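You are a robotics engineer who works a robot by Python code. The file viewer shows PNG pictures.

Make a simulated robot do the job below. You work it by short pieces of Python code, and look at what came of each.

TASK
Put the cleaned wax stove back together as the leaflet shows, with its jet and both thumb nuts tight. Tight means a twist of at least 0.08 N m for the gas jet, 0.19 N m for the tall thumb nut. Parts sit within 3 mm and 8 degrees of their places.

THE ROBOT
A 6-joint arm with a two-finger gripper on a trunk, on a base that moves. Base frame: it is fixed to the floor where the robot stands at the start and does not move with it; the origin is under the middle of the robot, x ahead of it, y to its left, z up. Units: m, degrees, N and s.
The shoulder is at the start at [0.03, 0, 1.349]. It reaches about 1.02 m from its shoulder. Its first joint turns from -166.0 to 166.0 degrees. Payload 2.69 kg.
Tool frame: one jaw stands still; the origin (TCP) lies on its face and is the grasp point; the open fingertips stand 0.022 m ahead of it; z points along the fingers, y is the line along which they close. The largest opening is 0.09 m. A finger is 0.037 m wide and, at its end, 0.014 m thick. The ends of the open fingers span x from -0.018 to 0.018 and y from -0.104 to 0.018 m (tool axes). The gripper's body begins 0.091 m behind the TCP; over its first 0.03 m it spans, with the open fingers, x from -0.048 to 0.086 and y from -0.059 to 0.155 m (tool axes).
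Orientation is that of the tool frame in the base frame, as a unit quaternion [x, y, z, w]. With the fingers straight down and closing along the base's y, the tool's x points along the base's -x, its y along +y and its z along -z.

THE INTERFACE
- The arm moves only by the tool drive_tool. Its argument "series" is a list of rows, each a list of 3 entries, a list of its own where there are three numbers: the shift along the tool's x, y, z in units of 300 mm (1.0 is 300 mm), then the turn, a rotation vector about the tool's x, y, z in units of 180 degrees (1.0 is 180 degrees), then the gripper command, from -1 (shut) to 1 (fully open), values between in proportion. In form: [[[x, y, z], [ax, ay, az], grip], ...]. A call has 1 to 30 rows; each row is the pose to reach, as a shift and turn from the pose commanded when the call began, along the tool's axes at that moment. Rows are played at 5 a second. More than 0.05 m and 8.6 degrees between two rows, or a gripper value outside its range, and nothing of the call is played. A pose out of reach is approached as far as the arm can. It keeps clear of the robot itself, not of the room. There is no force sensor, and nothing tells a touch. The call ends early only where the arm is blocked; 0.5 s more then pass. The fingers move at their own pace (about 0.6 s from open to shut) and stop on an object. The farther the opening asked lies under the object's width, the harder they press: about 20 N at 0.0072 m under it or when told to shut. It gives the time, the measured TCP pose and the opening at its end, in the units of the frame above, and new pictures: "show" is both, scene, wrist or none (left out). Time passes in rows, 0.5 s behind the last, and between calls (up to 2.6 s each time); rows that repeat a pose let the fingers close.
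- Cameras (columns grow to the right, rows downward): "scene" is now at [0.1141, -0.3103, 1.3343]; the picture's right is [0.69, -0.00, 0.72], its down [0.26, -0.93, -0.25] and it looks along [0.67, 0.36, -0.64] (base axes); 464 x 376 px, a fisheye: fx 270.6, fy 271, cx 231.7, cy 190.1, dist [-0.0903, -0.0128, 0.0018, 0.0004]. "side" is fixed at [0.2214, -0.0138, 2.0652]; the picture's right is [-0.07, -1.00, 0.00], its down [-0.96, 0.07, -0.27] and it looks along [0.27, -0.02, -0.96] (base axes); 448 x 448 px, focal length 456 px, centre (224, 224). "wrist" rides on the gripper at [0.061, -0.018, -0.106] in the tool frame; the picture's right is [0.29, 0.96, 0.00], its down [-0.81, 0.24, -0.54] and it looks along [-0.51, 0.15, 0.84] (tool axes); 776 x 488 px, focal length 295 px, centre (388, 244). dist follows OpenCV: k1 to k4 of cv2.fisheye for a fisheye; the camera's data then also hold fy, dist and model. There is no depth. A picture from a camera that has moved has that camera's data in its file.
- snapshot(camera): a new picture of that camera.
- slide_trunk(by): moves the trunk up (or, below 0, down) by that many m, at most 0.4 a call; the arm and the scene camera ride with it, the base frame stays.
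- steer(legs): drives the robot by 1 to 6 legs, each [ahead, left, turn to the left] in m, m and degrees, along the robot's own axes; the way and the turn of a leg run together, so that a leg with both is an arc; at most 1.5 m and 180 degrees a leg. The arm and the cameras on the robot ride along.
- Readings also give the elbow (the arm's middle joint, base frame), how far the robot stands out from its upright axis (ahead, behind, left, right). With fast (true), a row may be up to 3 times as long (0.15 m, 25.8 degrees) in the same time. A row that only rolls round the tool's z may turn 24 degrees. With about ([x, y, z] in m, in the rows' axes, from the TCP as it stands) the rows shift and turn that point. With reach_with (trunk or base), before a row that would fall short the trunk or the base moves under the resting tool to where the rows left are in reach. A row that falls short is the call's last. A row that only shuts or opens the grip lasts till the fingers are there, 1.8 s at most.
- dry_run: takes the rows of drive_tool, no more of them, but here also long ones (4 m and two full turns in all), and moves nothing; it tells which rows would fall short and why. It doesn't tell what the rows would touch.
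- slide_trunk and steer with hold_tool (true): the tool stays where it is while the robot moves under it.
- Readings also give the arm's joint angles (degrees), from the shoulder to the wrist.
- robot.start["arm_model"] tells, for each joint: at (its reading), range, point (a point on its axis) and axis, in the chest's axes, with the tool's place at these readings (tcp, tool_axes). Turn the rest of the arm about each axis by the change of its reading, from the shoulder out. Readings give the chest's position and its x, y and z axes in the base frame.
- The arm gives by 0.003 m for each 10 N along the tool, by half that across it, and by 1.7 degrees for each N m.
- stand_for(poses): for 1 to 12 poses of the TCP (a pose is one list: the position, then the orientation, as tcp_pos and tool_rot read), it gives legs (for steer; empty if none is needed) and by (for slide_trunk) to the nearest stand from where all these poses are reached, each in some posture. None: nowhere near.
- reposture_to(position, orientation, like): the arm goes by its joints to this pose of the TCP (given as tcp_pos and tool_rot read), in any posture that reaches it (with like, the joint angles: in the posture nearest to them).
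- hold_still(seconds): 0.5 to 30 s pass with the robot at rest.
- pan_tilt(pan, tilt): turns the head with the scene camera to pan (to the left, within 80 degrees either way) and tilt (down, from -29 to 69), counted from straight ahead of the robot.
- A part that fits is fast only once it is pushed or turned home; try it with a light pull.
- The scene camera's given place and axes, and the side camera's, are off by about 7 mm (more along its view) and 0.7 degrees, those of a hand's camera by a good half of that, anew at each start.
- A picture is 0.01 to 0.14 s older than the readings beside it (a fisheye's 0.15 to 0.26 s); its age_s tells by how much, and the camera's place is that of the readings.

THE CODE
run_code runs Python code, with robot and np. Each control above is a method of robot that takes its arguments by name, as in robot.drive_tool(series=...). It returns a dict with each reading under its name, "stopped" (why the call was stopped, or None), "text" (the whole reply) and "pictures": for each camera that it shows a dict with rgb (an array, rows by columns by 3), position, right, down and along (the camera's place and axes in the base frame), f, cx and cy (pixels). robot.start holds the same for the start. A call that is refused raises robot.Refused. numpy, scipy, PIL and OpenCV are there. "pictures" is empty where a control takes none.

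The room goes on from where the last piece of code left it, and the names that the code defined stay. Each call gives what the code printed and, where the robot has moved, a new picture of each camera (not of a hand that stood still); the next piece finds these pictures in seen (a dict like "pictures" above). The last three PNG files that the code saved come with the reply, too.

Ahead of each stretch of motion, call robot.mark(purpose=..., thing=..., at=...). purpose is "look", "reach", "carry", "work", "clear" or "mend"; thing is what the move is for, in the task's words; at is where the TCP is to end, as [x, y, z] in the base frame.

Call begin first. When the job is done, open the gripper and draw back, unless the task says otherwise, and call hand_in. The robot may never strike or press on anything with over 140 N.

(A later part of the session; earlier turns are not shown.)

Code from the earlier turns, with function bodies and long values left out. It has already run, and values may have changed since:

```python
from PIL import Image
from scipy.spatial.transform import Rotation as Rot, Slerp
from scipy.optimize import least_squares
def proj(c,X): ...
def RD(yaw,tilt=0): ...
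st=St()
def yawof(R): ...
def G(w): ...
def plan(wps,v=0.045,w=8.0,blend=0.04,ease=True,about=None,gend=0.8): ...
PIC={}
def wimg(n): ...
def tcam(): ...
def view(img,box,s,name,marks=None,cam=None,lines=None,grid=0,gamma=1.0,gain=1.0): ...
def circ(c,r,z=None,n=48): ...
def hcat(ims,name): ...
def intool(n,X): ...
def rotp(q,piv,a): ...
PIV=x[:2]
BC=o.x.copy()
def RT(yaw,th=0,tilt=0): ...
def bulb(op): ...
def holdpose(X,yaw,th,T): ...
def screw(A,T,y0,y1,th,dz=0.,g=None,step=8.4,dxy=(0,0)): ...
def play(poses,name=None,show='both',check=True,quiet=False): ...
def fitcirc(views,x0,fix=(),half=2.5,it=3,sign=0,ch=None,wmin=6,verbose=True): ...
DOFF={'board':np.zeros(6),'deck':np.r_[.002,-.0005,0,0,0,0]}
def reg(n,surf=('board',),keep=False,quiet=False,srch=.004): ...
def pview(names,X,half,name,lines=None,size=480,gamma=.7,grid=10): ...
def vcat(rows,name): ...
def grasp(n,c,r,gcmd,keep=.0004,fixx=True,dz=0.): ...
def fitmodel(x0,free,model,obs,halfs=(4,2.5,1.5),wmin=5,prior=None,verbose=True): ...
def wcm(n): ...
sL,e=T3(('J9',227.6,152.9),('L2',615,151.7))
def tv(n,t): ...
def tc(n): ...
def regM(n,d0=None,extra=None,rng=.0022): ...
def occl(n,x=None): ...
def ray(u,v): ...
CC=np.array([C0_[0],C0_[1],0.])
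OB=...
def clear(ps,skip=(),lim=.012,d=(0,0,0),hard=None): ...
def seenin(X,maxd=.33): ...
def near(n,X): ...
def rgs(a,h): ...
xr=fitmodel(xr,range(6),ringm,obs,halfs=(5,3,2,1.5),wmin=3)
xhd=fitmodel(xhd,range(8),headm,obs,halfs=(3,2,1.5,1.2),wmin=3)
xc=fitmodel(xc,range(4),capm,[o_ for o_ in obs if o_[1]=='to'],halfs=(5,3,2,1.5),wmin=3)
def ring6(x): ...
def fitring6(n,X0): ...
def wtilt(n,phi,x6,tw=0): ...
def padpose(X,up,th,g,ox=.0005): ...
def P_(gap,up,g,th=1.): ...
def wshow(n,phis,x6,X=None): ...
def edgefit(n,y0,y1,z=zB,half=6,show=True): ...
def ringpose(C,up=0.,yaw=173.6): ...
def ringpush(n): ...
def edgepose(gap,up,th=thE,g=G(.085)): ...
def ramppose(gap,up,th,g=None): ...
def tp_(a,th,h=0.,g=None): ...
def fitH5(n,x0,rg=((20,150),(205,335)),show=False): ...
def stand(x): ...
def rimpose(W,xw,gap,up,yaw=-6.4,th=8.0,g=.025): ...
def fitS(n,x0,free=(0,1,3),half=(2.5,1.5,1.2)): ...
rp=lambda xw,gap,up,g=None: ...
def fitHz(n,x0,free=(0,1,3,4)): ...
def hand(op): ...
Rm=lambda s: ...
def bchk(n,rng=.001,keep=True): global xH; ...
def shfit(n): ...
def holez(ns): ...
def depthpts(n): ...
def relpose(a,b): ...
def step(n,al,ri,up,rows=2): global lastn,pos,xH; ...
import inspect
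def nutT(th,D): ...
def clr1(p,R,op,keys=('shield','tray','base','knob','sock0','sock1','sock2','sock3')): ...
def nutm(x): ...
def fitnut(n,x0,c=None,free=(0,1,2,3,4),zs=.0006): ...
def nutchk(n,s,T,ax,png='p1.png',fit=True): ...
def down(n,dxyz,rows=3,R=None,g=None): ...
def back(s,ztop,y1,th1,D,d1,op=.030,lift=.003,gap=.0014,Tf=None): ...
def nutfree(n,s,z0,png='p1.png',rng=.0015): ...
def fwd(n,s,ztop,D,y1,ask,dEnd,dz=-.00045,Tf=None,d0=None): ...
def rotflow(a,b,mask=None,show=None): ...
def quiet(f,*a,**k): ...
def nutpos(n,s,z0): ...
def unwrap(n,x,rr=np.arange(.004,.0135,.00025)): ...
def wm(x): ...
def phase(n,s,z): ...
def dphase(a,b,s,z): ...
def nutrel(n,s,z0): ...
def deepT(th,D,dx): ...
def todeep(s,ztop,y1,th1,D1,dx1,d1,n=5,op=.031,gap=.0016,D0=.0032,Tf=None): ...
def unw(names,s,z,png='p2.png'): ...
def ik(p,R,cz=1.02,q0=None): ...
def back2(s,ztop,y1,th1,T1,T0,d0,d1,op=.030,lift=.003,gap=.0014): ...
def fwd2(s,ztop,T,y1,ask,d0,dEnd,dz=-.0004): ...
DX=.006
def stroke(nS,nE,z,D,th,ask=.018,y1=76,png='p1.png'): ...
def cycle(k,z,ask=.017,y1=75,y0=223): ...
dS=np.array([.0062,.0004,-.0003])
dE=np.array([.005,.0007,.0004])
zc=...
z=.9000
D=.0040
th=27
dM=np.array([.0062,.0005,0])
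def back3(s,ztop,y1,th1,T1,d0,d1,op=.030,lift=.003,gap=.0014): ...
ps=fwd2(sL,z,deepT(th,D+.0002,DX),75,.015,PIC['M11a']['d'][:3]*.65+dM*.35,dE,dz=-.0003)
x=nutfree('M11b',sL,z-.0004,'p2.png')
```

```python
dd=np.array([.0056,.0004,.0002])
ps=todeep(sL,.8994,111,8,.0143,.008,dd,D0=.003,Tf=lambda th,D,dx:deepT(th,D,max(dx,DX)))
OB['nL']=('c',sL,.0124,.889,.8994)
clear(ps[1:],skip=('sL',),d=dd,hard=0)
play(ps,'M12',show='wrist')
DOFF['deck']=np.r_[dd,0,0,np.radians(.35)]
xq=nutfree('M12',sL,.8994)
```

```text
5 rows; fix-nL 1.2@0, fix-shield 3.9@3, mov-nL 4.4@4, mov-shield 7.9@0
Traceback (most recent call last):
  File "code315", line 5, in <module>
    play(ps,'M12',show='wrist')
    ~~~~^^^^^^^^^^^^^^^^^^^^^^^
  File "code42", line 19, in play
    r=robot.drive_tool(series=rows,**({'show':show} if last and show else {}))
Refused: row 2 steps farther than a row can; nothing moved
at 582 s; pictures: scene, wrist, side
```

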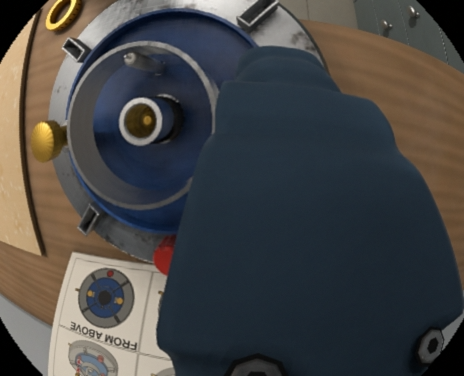

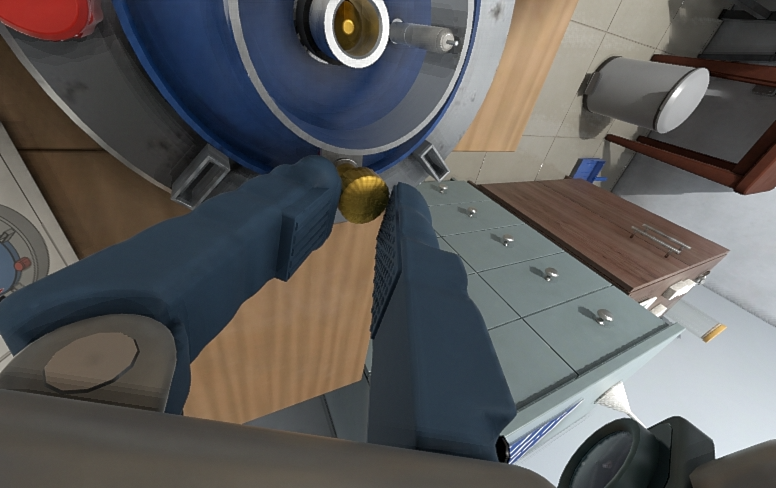

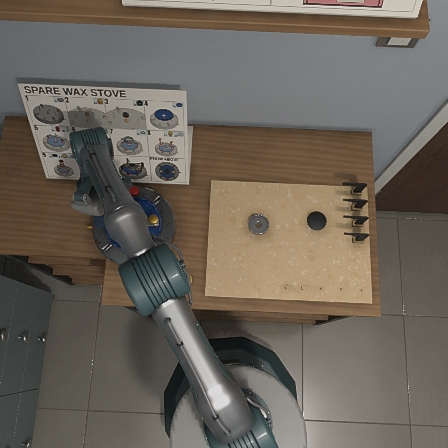

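```python
ps=todeep(sL,.8994,111,8,.0143,.008,dd,n=7,D0=.003,Tf=lambda th,D,dx:deepT(th,D,max(dx,DX)))
clear(ps[1:],skip=('sL',),d=dd,hard=0)
play(ps,'M12',show='wrist')
DOFF['deck']=np.r_[dd,0,0,np.radians(.35)]
xq=nutfree('M12',sL,.8994)
```

```text
7 rows; fix-nL 1.0@0, fix-shield 3.9@5, mov-nL 4.4@6, mov-shield 6.6@0
t 584.3 tcp [0.5738 0.2646 0.9057] yaw 110.8 err mm [ 6.2 -1.2 -1. ] rot err [-0.23 -0.21 -0.24] open 0.0306 J [-30.4, 41.2, 0.0, 79.2, 1.2, 67.3, -80.7] chestz 1.0198 stop None
M12 edges 145 med 0.14 d mm [ 5.97  0.14 -0.33] deg [-0.01  0.1   0.1 ]
scores [123, 121, 119, 101]
fit n 82 med 0.24
nut top [-0.02 -0.14] z 0.8993 in tool [  7.77 -13.88   5.24] tip z 0.8846
at 584 s; pictures: scene, wrist, side, p1.png
```

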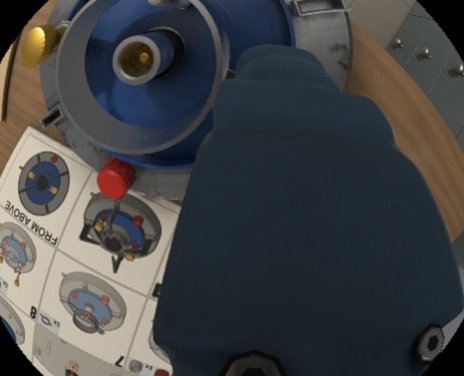

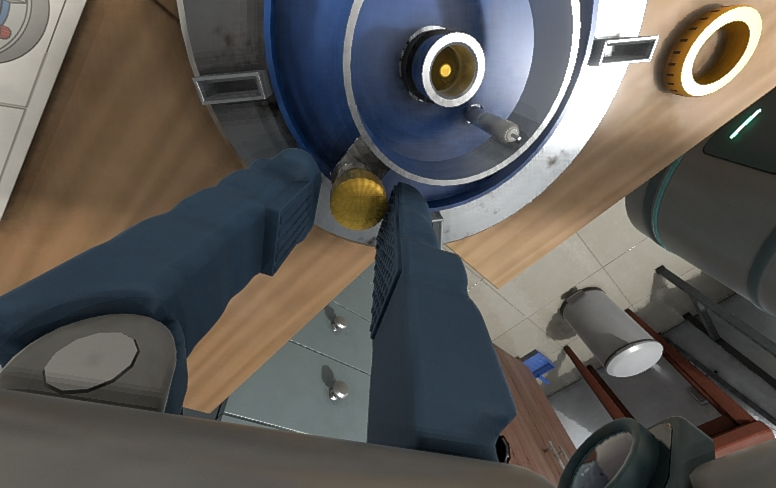

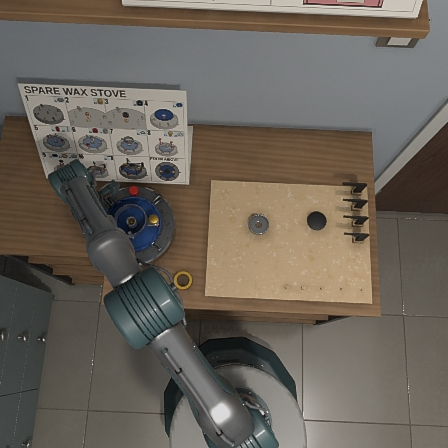

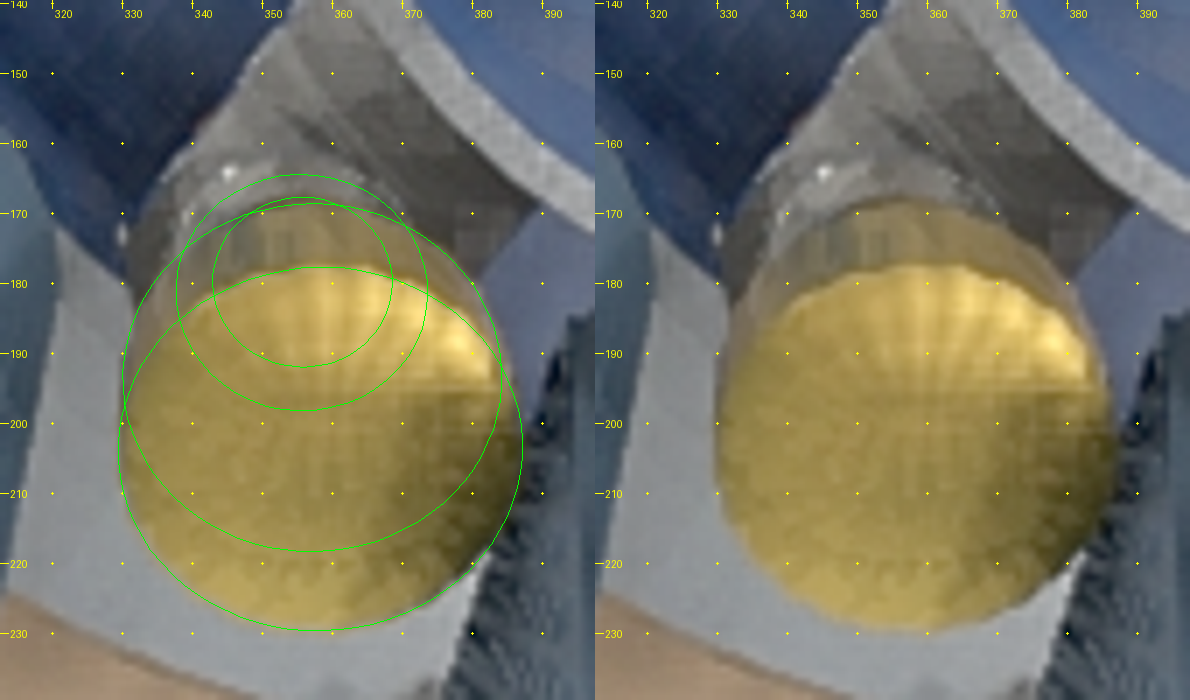

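```python
def tighten(k,d0,z=.8993):
    a,b,c_=['M%d%s'%(k,s) for s in 'abc']
    A=np.array([sL[0],sL[1]-.0001,z])-d0; Td=deepT(8,.0143,.008)+[0,.0005,0]
    p,R=holdpose(A,111,8,Td)
    play([(p,R,st.g),(p,R,G(.012)),(p,R,G(.012))]+screw(A,Td,111,73.5,8,dz=-.0004,g=G(.012),step=6.3,dxy=(.0003,-.0002)),a,show='wrist')
    DOFF['deck']=np.r_[d0,0,0,np.radians(.45)]; nutfree(a,sL,z)
    play(screw(st.p+st.R.apply(Td),Td,73.5,69,8,g=G(.012),step=4.6),b,show='wrist')
    DOFF['deck']=PIC[a]['d'].copy(); regM(b,extra=occl(b),rng=.001)
    print('followed in the last 4.5 deg:',dphase(a,b,sL,z))
    play([(st.p,st.R,G(.031))]*2,c_,show='wrist')
    o=rotflow(b,c_); PIC[c_]['d']=PIC[b]['d']+o['room']; unw([a,b,c_],sL,z)
tighten(13,np.array([.0058,.0002,-.0001]))
```

```text
t 586.8 tcp [0.5787 0.2732 0.9059] yaw 73.4 err mm [ 4.2 -0.6 -0.6] rot err [-0.38 -0.24 -0.11] open 0.024 J [-29.2, 41.3, 0.0, 79.0, 5.6, 65.2, -46.7] chestz 1.0202 stop None
M13a edges 145 med 0.12 d mm [ 5.35  0.77 -0.15] deg [-0.14  0.04  0.3 ]
scores [108, 108, 108, 107]
fit n 66 med 0.19
nut top [ 0.13 -0.09] z 0.8994 in tool [  8.31 -12.43   5.22] tip z 0.8845
t 587.4 tcp [0.5798 0.2732 0.9068] yaw 69.3 err mm [ 4.4 -1.3  0.3] rot err [-0.47 -0.41  0.28] open 0.024 J [-29.0, 41.2, 0.0, 79.2, 6.2, 64.6, -43.0] chestz 1.0202 stop None
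M13b edges 143 med 0.13 d mm [ 5.36  1.26 -0.31] deg [-0.23 -0.05  0.58]
scores [108, 107, 105, 101]
followed in the last 4.5 deg: (-2.32, 0.98)
t 588.2 tcp [0.5799 0.2726 0.9055] yaw 68.5 err mm [ 4.5 -1.9 -1. ] rot err [-0.27  0.06 -0.55] open 0.031 J [-28.8, 41.3, 0.0, 79.1, 6.7, 65.0, -42.7] chestz 1.0203 stop None
M13b M13c room 155 med 0.10 mm [-0.21  0.31 -0.43] deg [ 0.033  0.632 -0.748]
M13b M13c deck 82 med 0.13 mm [-0.13  0.17 -0.85] deg [ 0.034  0.632 -0.68 ]
at 588 s; pictures: scene, wrist, side, p1.png, p2.png
```

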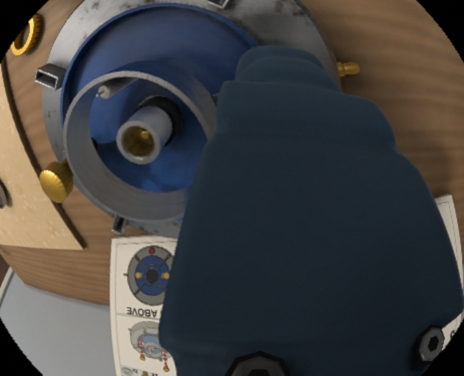

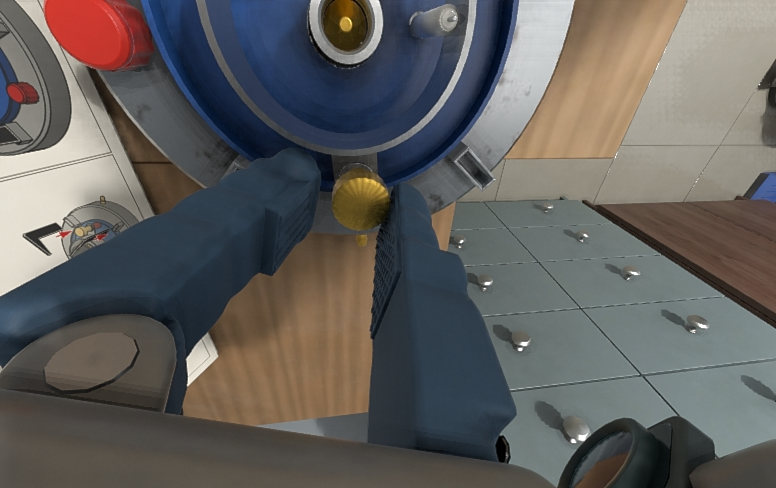

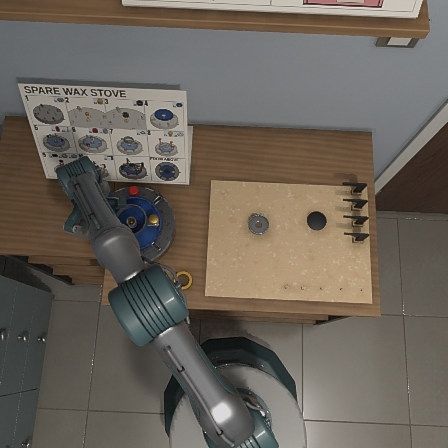

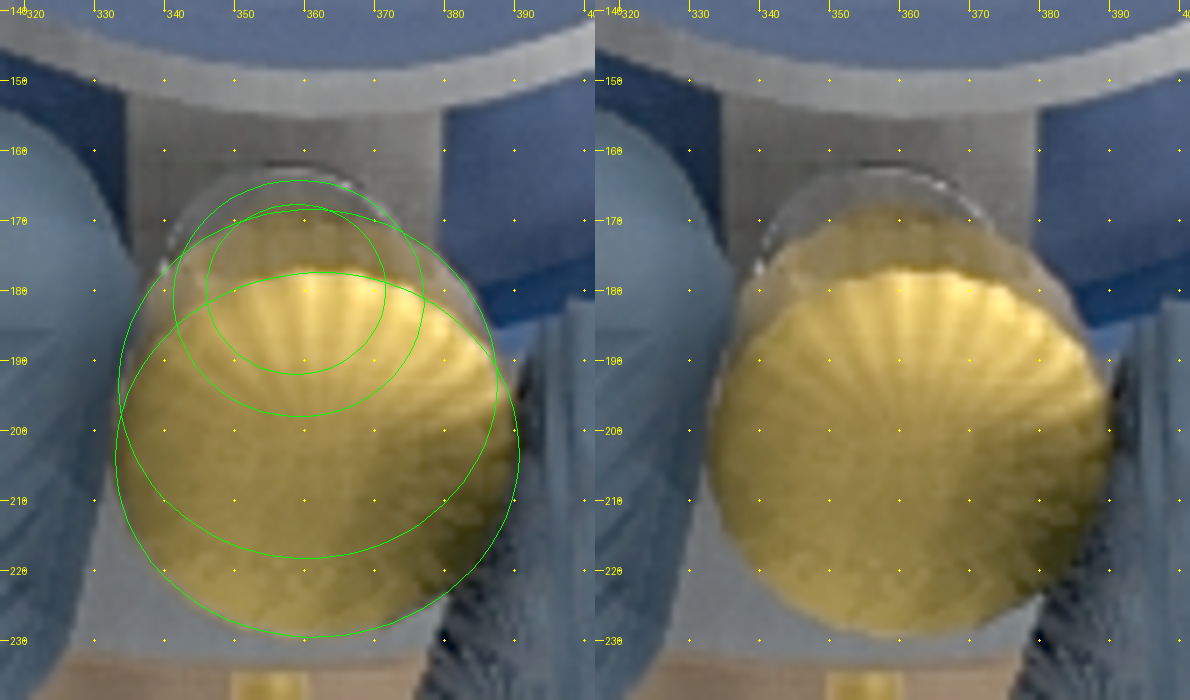

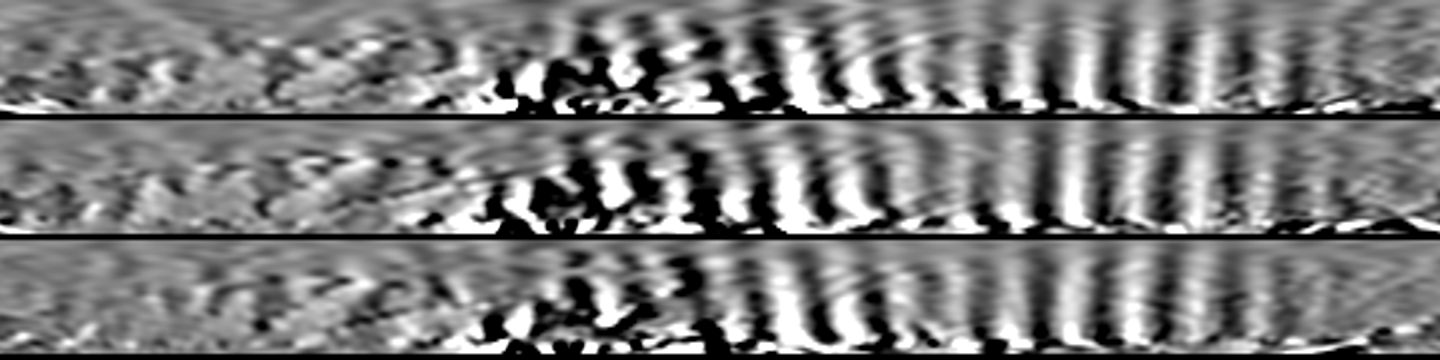

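```python
print(xhd); print(xr); print(xc)
sh=seenin(xhd[:3],.36); print(sh)
a=sorted(sh,key=lambda q:q[3])[:6]
ims=pview([q[0] for q in a],xhd[:3]-[0,0,.008],.038,None,size=460,gamma=.7)
vcat([ims[:3],ims[3:]],'p1.png')
L3=wimg('L3'); im=Image.fromarray(L3[20:200,330:760][::-1,::-1]).resize((430*4,180*4),Image.LANCZOS); im.save('p2.png')
```

```text
[ 0.5642 -0.15    0.8277  0.0268  0.0267  0.8164  0.8221  0.0089]
[ 0.4631 -0.187   0.8241  0.0248  0.018   0.8102]
[ 0.5664 -0.3177  0.8201  0.028   0.8151]
[('T0', 0.275, -8, 28), ('T3', 0.268, -7, 26), ('S0', 0.356, 126, 42), ('S1', 0.357, 126, 42), ('R8', 0.183, -134, 41), ('R9', 0.177, -133, 41), ('M0', 0.247, -131, 29), ('M1', 0.251, -132, 29)]
at 588 s; pictures: p1.png, p2.png
```

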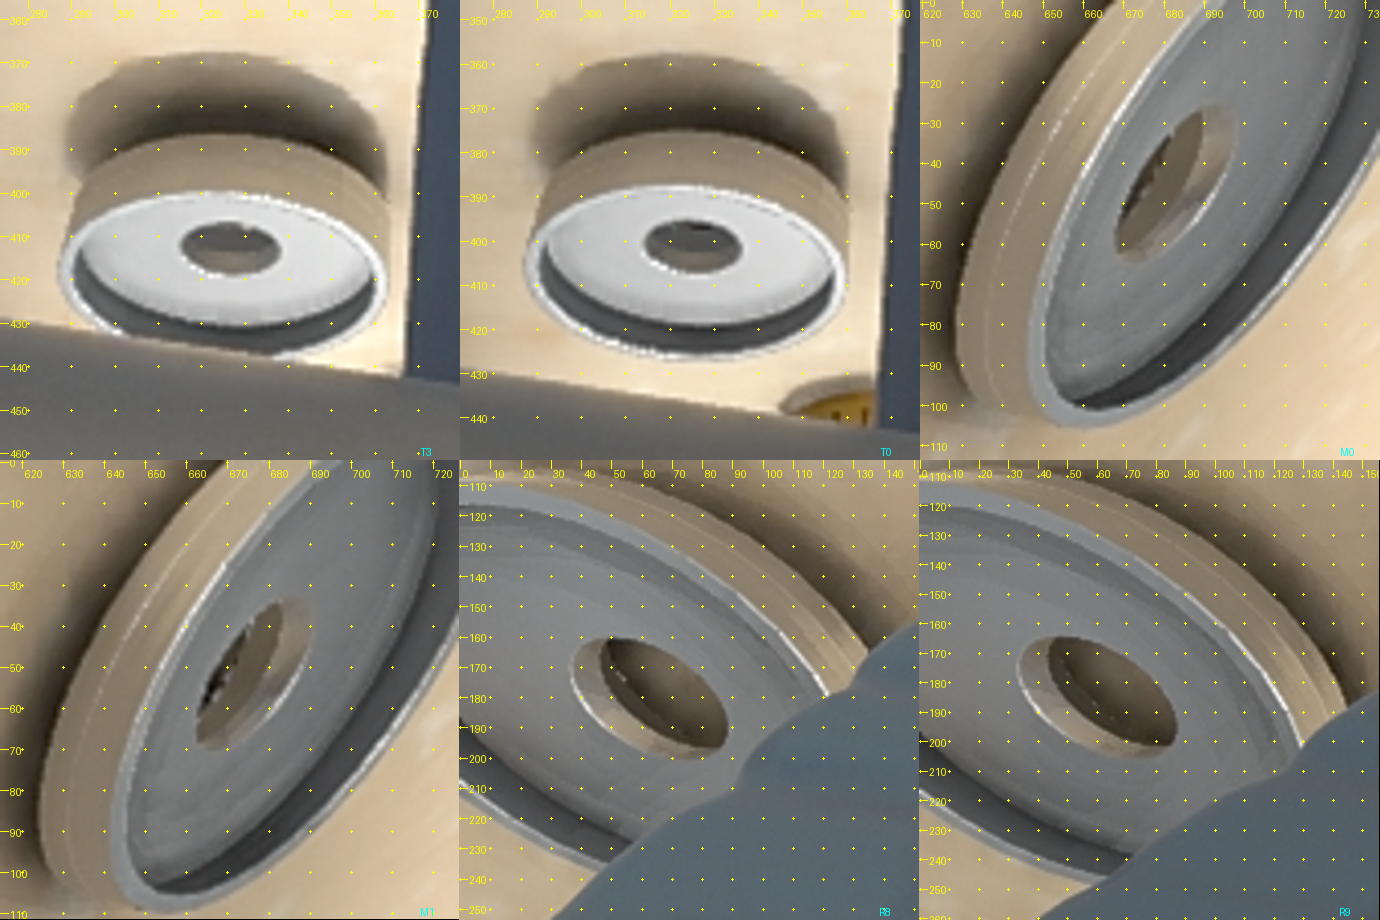

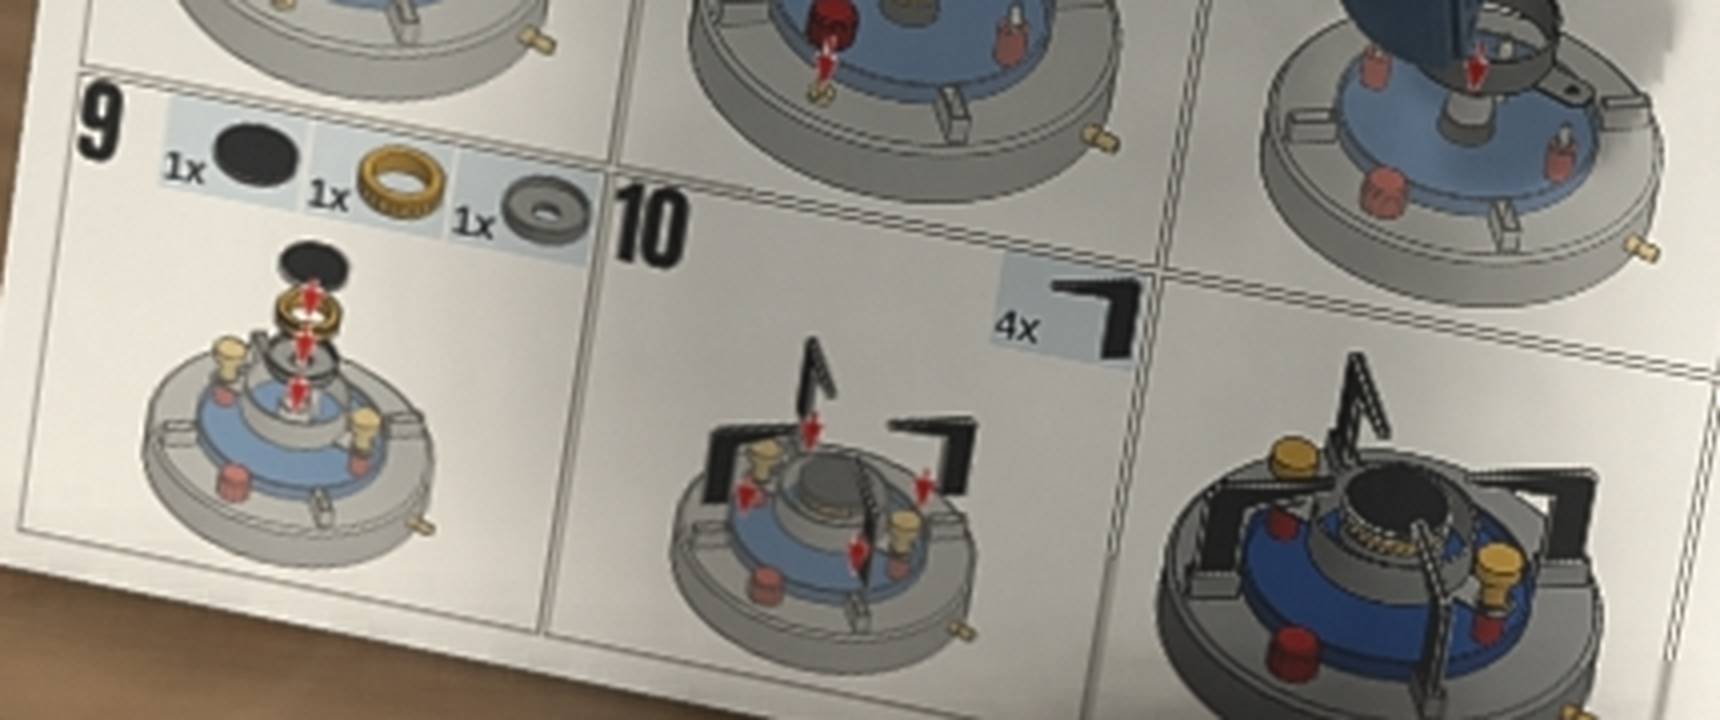

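```python
ct=tcam()
def ony(u,v,y):
    d=ray(ct,u,v); d=np.ravel(d); return ct['position']+d*(y-ct['position'][1])/d[1]
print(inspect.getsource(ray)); print(PIV,BC)
big=[n for n in PIC if n!='tmp' and 'pictures' in PIC[n]['r'] and 'wrist' in PIC[n]['r']['pictures'] and PIC[n]['r']['opening']>.048]
print([(n,PIC[n]['r']['opening']) for n in big])
ims=[view(wimg('N0'),(245,135,335,285),5,None,grid=10,gamma=.6),view(wimg(big[-1]),(190,125,310,285),4.7,None,grid=10,gamma=.6),view(wimg('M12'),(455,90,535,160),7,None,grid=10,gamma=.8)]
hcat(ims,'p1.png')
tv=[wcm(n) for n in ('N27','N28','N35','M12','M13a','M10b','N19')]
xt=fitcirc([(c,None) for c in tv],[CC[0],CC[1],.8803,.0125],half=2.5)
xt2=fitcirc([(c,None) for c in tv],[CC[0],CC[1],.8803,.0095],half=2.5)
pview(['N27','N28','M12'],np.r_[CC[:2],.8803],.016,'p2.png',lines=[circ(xt[:3],xt[3]),circ(xt2[:3],xt2[3])],size=440)
```

```text
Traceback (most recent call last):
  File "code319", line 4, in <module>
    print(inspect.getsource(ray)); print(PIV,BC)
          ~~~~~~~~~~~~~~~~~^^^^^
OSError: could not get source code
at 588 s; pictures: none, as the robot has not moved
```

```python
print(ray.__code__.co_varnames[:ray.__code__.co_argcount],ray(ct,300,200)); print(PIV,BC)
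big=[n for n in PIC if n!='tmp' and 'pictures' in PIC[n]['r'] and 'wrist' in PIC[n]['r']['pictures'] and PIC[n]['r']['opening']>.048]
print([(n,PIC[n]['r']['opening']) for n in big])
ims=[view(wimg('N0'),(245,135,335,285),5,None,grid=10,gamma=.6),view(wimg(big[-1]),(190,125,310,285),4.7,None,grid=10,gamma=.6),view(wimg('M12'),(455,90,535,160),7,None,grid=10,gamma=.8)]
hcat(ims,'p1.png')
tv=[wcm(n) for n in ('N27','N28','N35','M12','M13a','M10b','N19') if 'd' in PIC[n]]
xt=fitcirc([(c,None) for c in tv],[CC[0],CC[1],.8803,.0125],half=2.5)
xt2=fitcirc([(c,None) for c in tv],[CC[0],CC[1],.8803,.0095],half=2.5)
pview(['N27','N28','M12'],np.r_[CC[:2],.8803],.016,'p2.png',lines=[circ(xt[:3],xt[3]),circ(xt2[:3],xt2[3])],size=440)
```

```text
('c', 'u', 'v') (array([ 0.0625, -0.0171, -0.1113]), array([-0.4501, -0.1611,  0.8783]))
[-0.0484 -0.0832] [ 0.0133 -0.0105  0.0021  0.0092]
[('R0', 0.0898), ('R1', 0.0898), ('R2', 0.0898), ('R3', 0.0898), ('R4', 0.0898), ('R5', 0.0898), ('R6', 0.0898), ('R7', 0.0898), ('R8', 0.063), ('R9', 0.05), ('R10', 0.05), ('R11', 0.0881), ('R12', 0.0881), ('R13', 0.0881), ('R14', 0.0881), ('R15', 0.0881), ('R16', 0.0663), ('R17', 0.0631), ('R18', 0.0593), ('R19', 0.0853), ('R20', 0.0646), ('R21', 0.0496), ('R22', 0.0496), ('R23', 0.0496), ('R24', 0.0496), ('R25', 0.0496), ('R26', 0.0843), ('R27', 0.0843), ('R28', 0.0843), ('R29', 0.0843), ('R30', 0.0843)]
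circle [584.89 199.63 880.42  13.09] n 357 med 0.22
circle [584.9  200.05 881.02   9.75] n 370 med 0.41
at 588 s; pictures: p1.png, p2.png
```

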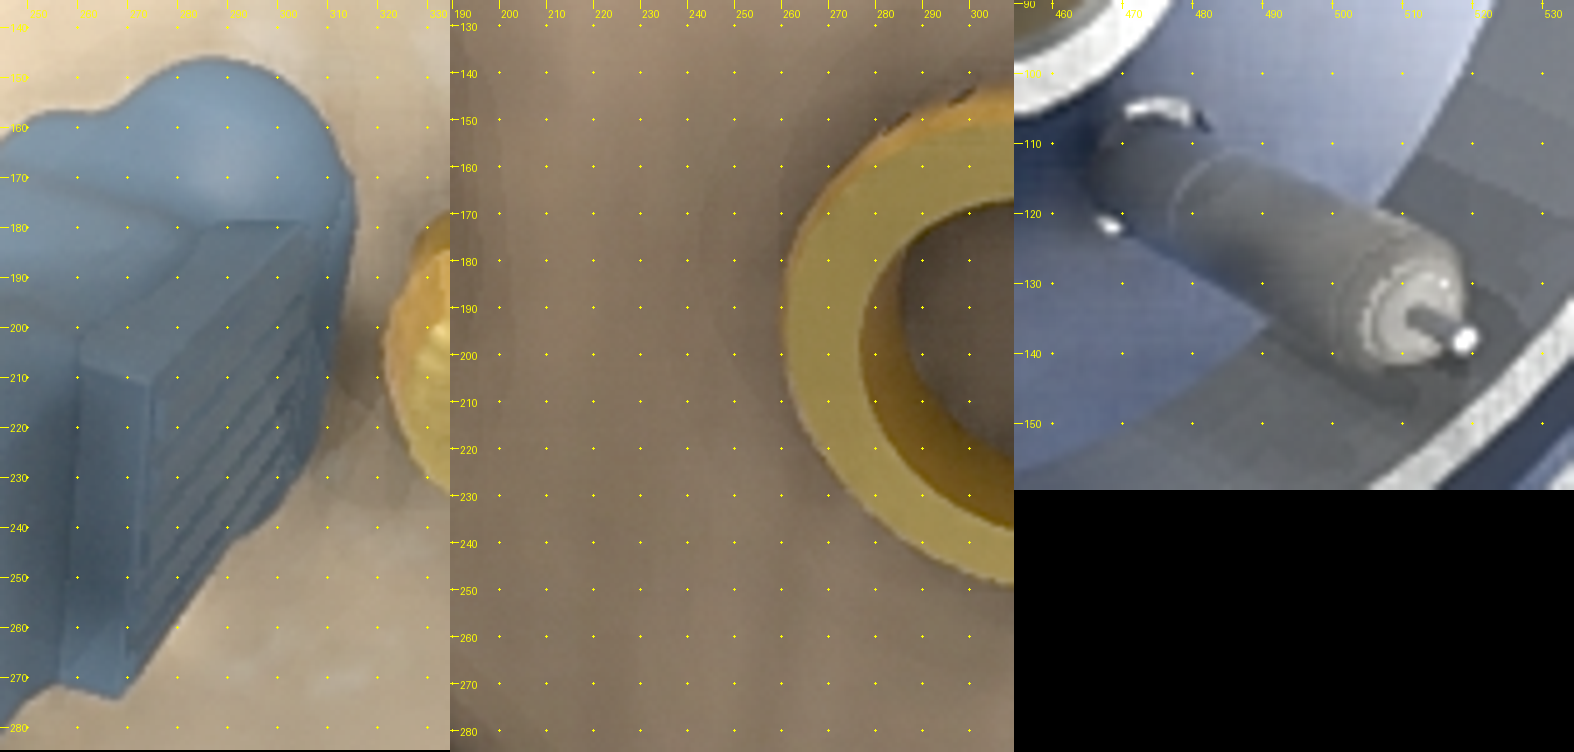

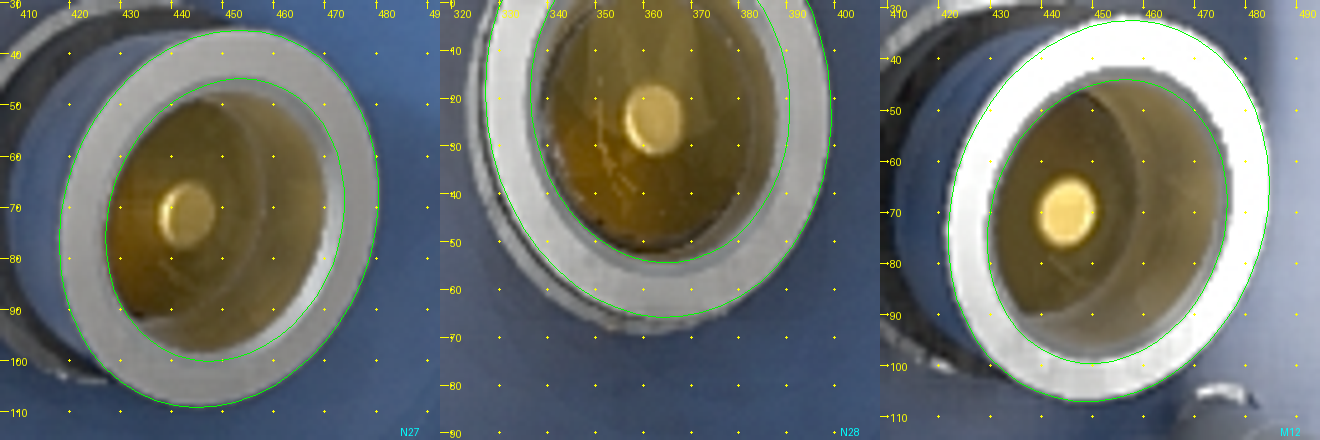

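```python
def ony(u,v,y):
    o_,d=ray(ct,u,v); return o_+d*(y-o_[1])/d[1]
for uv in ((305,179),(302,226),(274.5,211),(269,273)): print(uv,np.round(ony(*uv,-.0337)*1e3,1))
H0=np.array([.5642,-.15,.8277])
L_=[circ(H0,.0135,z=.810),circ(H0,.015,z=.810),circ(H0,.0089,z=.8221),circ(H0,.0089,z=.8177)]
a=pview(['M0','R8','R9'],H0-[0,0,.007],.013,None,size=460,lines=L_,gamma=.55); b=pview(['M0','R8','R9'],H0-[0,0,.007],.013,None,size=460,gamma=.55)
vcat([a,b],'p1.png')
def headm2(x): return {'to':circ(x[:3],x[3],n=97),'ti':circ(x[:3],x[4],n=97),'bo':circ(x[:3],x[3],z=x[5],n=97),'fl':circ(x[:3],x[4],z=x[6],n=97),'h':circ(x[:3],x[7],z=x[6],n=97)}
xh=np.r_[H0,.029,.0267,.8177,.8221,.0089]
pview(['M0','R8','T0'],H0-[0,0,.005],.036,'p2.png',size=500,lines=list(headm2(xh).values()),gamma=.7)
ims=[view(wimg('R9'),(215,120,320,280),5,None,grid=10,gamma=.6),view(wimg('R18'),(190,120,300,280),5,None,grid=10,gamma=.6)]; hcat(ims,'p3.png')
```

```text
(305, 179) [ 22.5 -33.7 -17.6]
(302, 226) [ -1.5 -33.7  -7.9]
(274.5, 211) [ 26.3 -33.7 -49.4]
(269, 273) [  6.4 -33.7 -48.2]
at 588 s; pictures: p1.png, p2.png, p3.png
```

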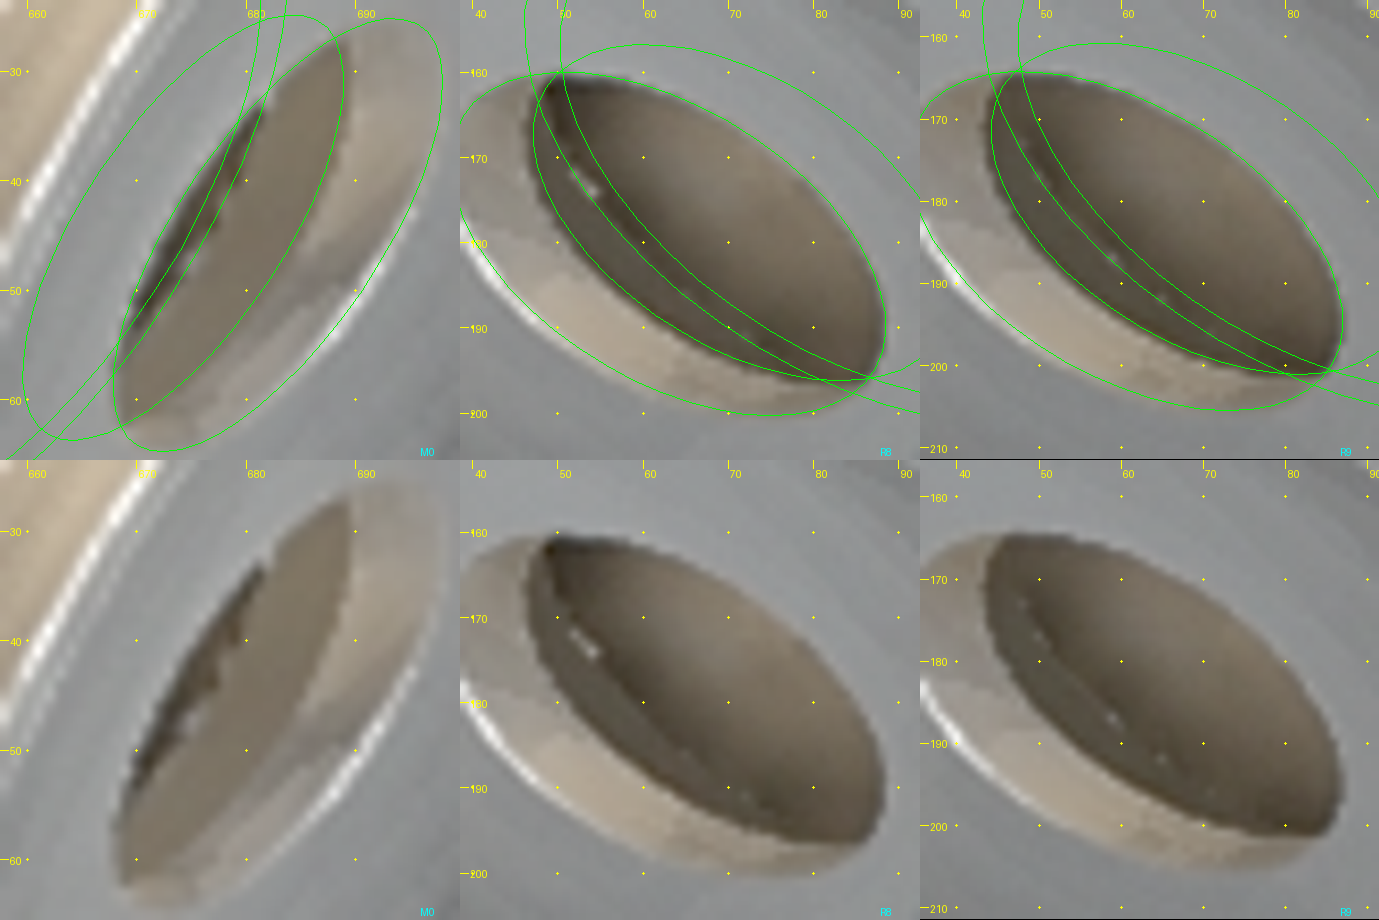

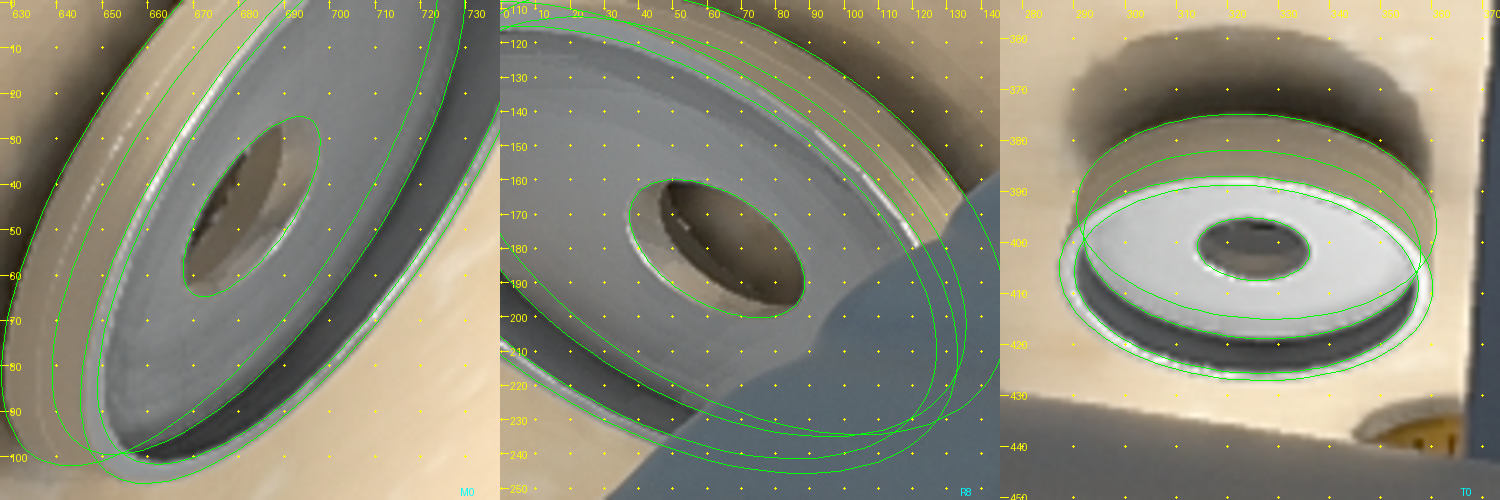

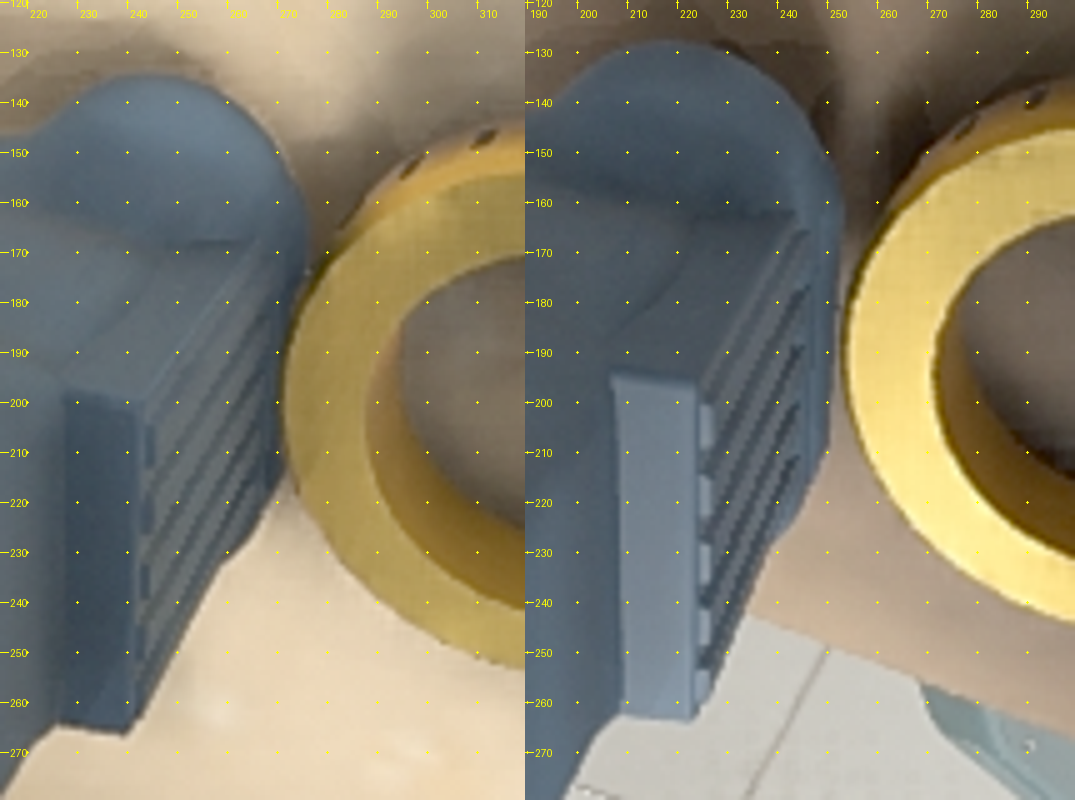

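```python
def ang(op): return np.interp(op,[0,.0138,.0263,.0337,.0902],np.radians([1.9,10.48,18.42,22.61,58.19]))
ops=[.0333,.050,.0593]
pts={'ridge near':[(315.5,173),(276,163),(253,160)],'ridge far':[(307,226),(270,216),(250,210)],'block top near':[(274.5,211),(243,200),(224,196)],'block top far':[(269,273),(240,266),(223,263)],'block bottom near':[(305,179),(266,167),(243,162)]}
for k,uv in pts.items():
    f=lambda X:np.concatenate([proj(ct,rotp(X,PIV,ang(o_)))[0]-q for o_,q in zip(ops,uv)])
    o=least_squares(f,[0,0,0.],x_scale=.001); print(k,np.round(abs(o.fun).max(),1),[np.round(rotp(o.x,PIV,ang(q))*1e3,1).tolist() for q in (.024,.0333,.052,.058)])
print([np.round(bulb(q)*1e3,1).tolist() for q in (.024,.0333,.052,.058)])
for n in ('R9','R10','R21','R22','R25'):
    print(n,PIC[n]['r']['opening'],'th %.1f'%np.degrees(np.arcsin(PIC[n]['R'].apply([0,1,0])[2])),PIC[n]['r']['t'],(PIC[n]['g']+1)*45)
```

```text
ridge near 2.9 [[16.8, -25.4, -0.2], [16.8, -33.4, 1.6], [16.8, -51.0, 2.9], [16.8, -56.6, 2.5]]
ridge far 0.9 [[-7.4, -25.4, 0.8], [-7.4, -33.4, 2.6], [-7.4, -51.2, 3.8], [-7.4, -56.9, 3.4]]
block top near 0.6 [[16.7, -33.5, -33.8], [16.7, -38.2, -32.6], [16.7, -48.7, -31.6], [16.7, -52.1, -31.8]]
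block top far 0.7 [[-12.9, -34.0, -28.0], [-12.9, -39.3, -26.9], [-12.9, -50.9, -26.2], [-12.9, -54.7, -26.5]]
block bottom near 0.4 [[16.3, -28.8, -4.8], [16.3, -36.3, -3.3], [16.3, -52.8, -2.5], [16.3, -58.1, -3.0]]
[[0.0, -37.0, 9.4], [0.0, -45.8, 10.1], [0.0, -64.9, 8.6], [0.0, -70.9, 7.3]]
R9 0.05 th 3.5 289.4 46.50000000000001
R10 0.05 th 3.5 292.8 46.50000000000001
R21 0.0496 th 8.0 312.5 46.50000000000001
R22 0.0496 th 8.0 314.0 46.50000000000001
R25 0.0496 th 8.0 317.5 46.50000000000001
at 588 s; pictures: none, as the robot has not moved
```

```python
OB['nL']=('c',sL,.0124,.889,.8994)
p0=st.p.copy(); h=RD(69).apply([0,1,0])
robot.mark(purpose='clear',thing='tall thumb nut',at=[float(a) for a in p0+[0,0,.03]])
ps=[(p0+h*.0012+[0,0,.002],st.R,G(.033)),(p0+h*.0015+[0,0,.014],st.R,G(.033)),(p0+h*.0015+[0,-.002,.032],RT(65,8),G(.036))]
clear(ps,skip=('sL',),d=dd,hard=0)
play(ps,None,show=None,quiet=True)
def rimT(r,th,z2): t=np.radians(th); return np.array([0,-.0004-r*np.cos(t),z2+r*np.sin(t)])
thH=2.5; TH=rimT(.029,thH,.0093); dB3=np.array([.0026,-.0004,0])
pg,Rg=holdpose(H0-dB3,-48,thH,TH); pg=pg+RD(-48).apply([0,.0038,0])
robot.mark(purpose='reach',thing='burner head',at=[float(a) for a in pg])
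ps=plan([(np.array([.58,.12,.945]),RT(20,6),G(.05)),(pg+[0,.005,.04],Rg,G(.068)),(pg,Rg,G(.068),.02)],blend=[.05,.02],w=8.2)
clear(ps,skip=('sL',),d=dB3,hard=.002)
play(ps,'H0',show='wrist')
DOFF['board']=np.r_[dB3,0,0,0]; reg('H0',('board',))
def head6(x):
    R=Rot.from_rotvec([x[3]*10,x[4]*10,0]); f=lambda r,z:np.array(x[:3])+R.apply(circ([0,0,z],r,n=121))
    return {'to':f(.029,0),'ti':f(.0267,0),'fl':f(.0267,-.0056),'h':f(.0089,-.0056),'hb':f(.0089,-.010),'bo':f(.029,-.010)}
def fithead(n,x0,free=range(5),png='p1.png'):
    c=wcm(n); x0=np.array(x0); a=near(n,x0[:3])
    x=fitmodel(x0,free,head6,[(c,'ti',None,0),(c,'h',None,0),(c,'to',rgs(a+180,70),0),(c,'to',rgs(a,50),0),(c,'fl',rgs(a+180,55),0),(c,'hb',rgs(a+180,55),0),(c,'bo',rgs(a,45),0)],halfs=(2.5,1.8,1.3),wmin=3)
    print(n,'head',np.round(x[:3],4),'tilt',np.round(np.degrees(x[3:5]*10),2),'in tool',np.round(intool(n,x[:3])*1e3,2))
    u,v=proj(c,x[:3])[0]; bx=(int(u)-90,int(v)-85,int(u)+90,int(v)+75)
    hcat([view(c['rgb'],bx,4,None,cam=c,lines=list(head6(x).values()),gamma=.75),view(c['rgb'],bx,4,None,grid=10,gamma=.75)],png); return x
xh0=fithead('H0',np.r_[H0,0,0])
```

```text
3 rows; fix-nL 0.6@0, mov-shield 2.8@0, mov-nL 7.2@0
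17 rows; fix-head 3.4@16, fix-board 6.5@16, mov-head 7.4@16
t 593.7 tcp [ 0.5898 -0.13    0.8401] yaw -48.2 err mm [ 3.9 -2.3  0.6] rot err [-0.1   0.03 -0.16] open 0.0675 J [9.5, 34.1, 0.0, 104.3, 2.8, 39.8, 36.7] chestz 1.0192 stop None
H0 board matches 693 med 0.20 d mm [ 3.94 -1.55  0.2 ] deg [-0.06 -0.01  0.01]
fit n 434 med 0.18
H0 head [ 0.5642 -0.15    0.8272] tilt [-0.73 -0.53] in tool [  1.74 -33.46  11.13]
at 594 s; pictures: scene, wrist, side, p1.png
```

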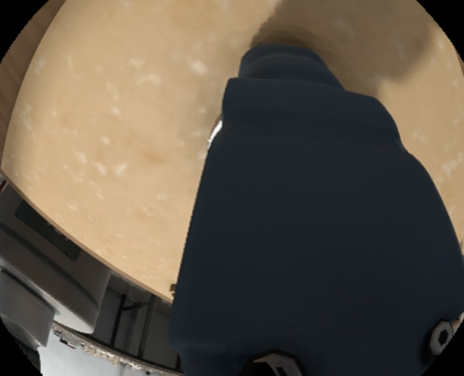

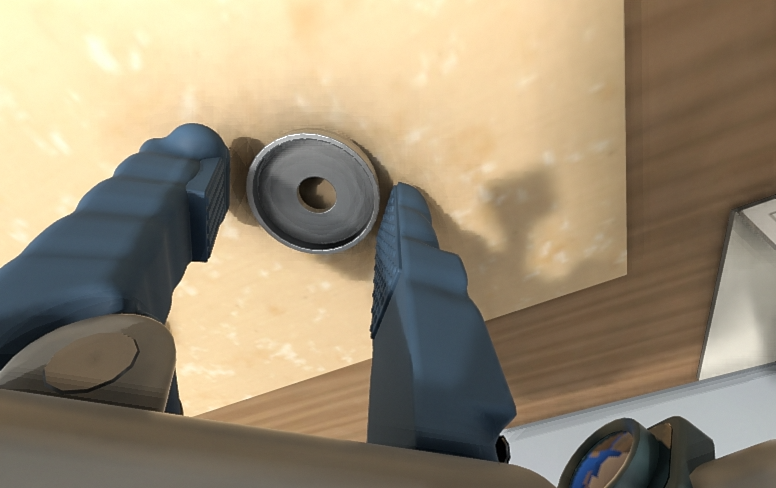

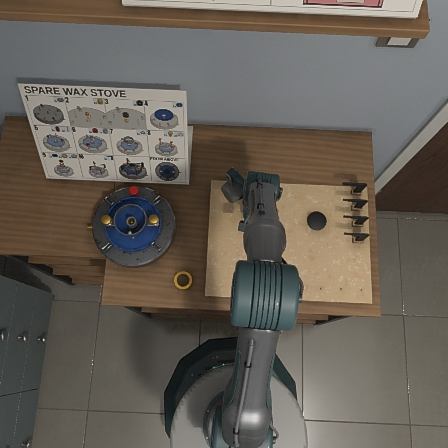

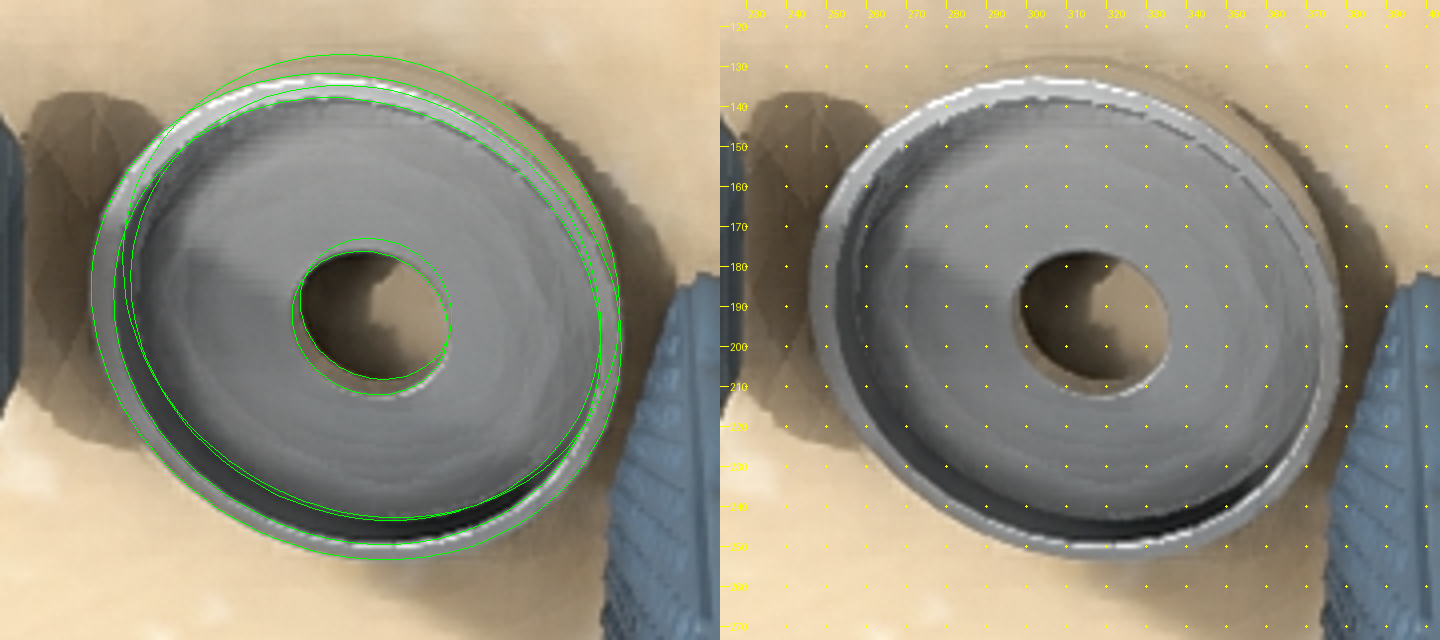

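```python
rows,T=grasp('H0',np.r_[xh0[:2],.8277],.029,.052,keep=.0008,dz=-.0003)
play(rows,'H1',show='wrist')
DOFF['board']=PIC['H0']['d'].copy(); reg('H1',('board',))
xh1=fithead('H1',xh0)
```

```text
gap 4.5 T [ -0.  -29.   10.5]
t 595.2 tcp [ 0.5862 -0.1309  0.8403] yaw -48.3 err mm [ 4.2 -2.   1.1] rot err [-0.16  0.19 -0.31] open 0.0568 J [9.6, 33.8, 0.0, 105.1, 2.9, 39.6, 36.5] chestz 1.0192 stop None
H1 board matches 740 med 0.21 d mm [ 3.54 -0.6   0.31] deg [-0.03  0.07 -0.01]
fit n 427 med 0.18
H1 head [ 0.5642 -0.1493  0.8274] tilt [-0.4  -0.74] in tool [ -0.39 -29.61  10.89]
at 595 s; pictures: scene, wrist, side, p1.png
```

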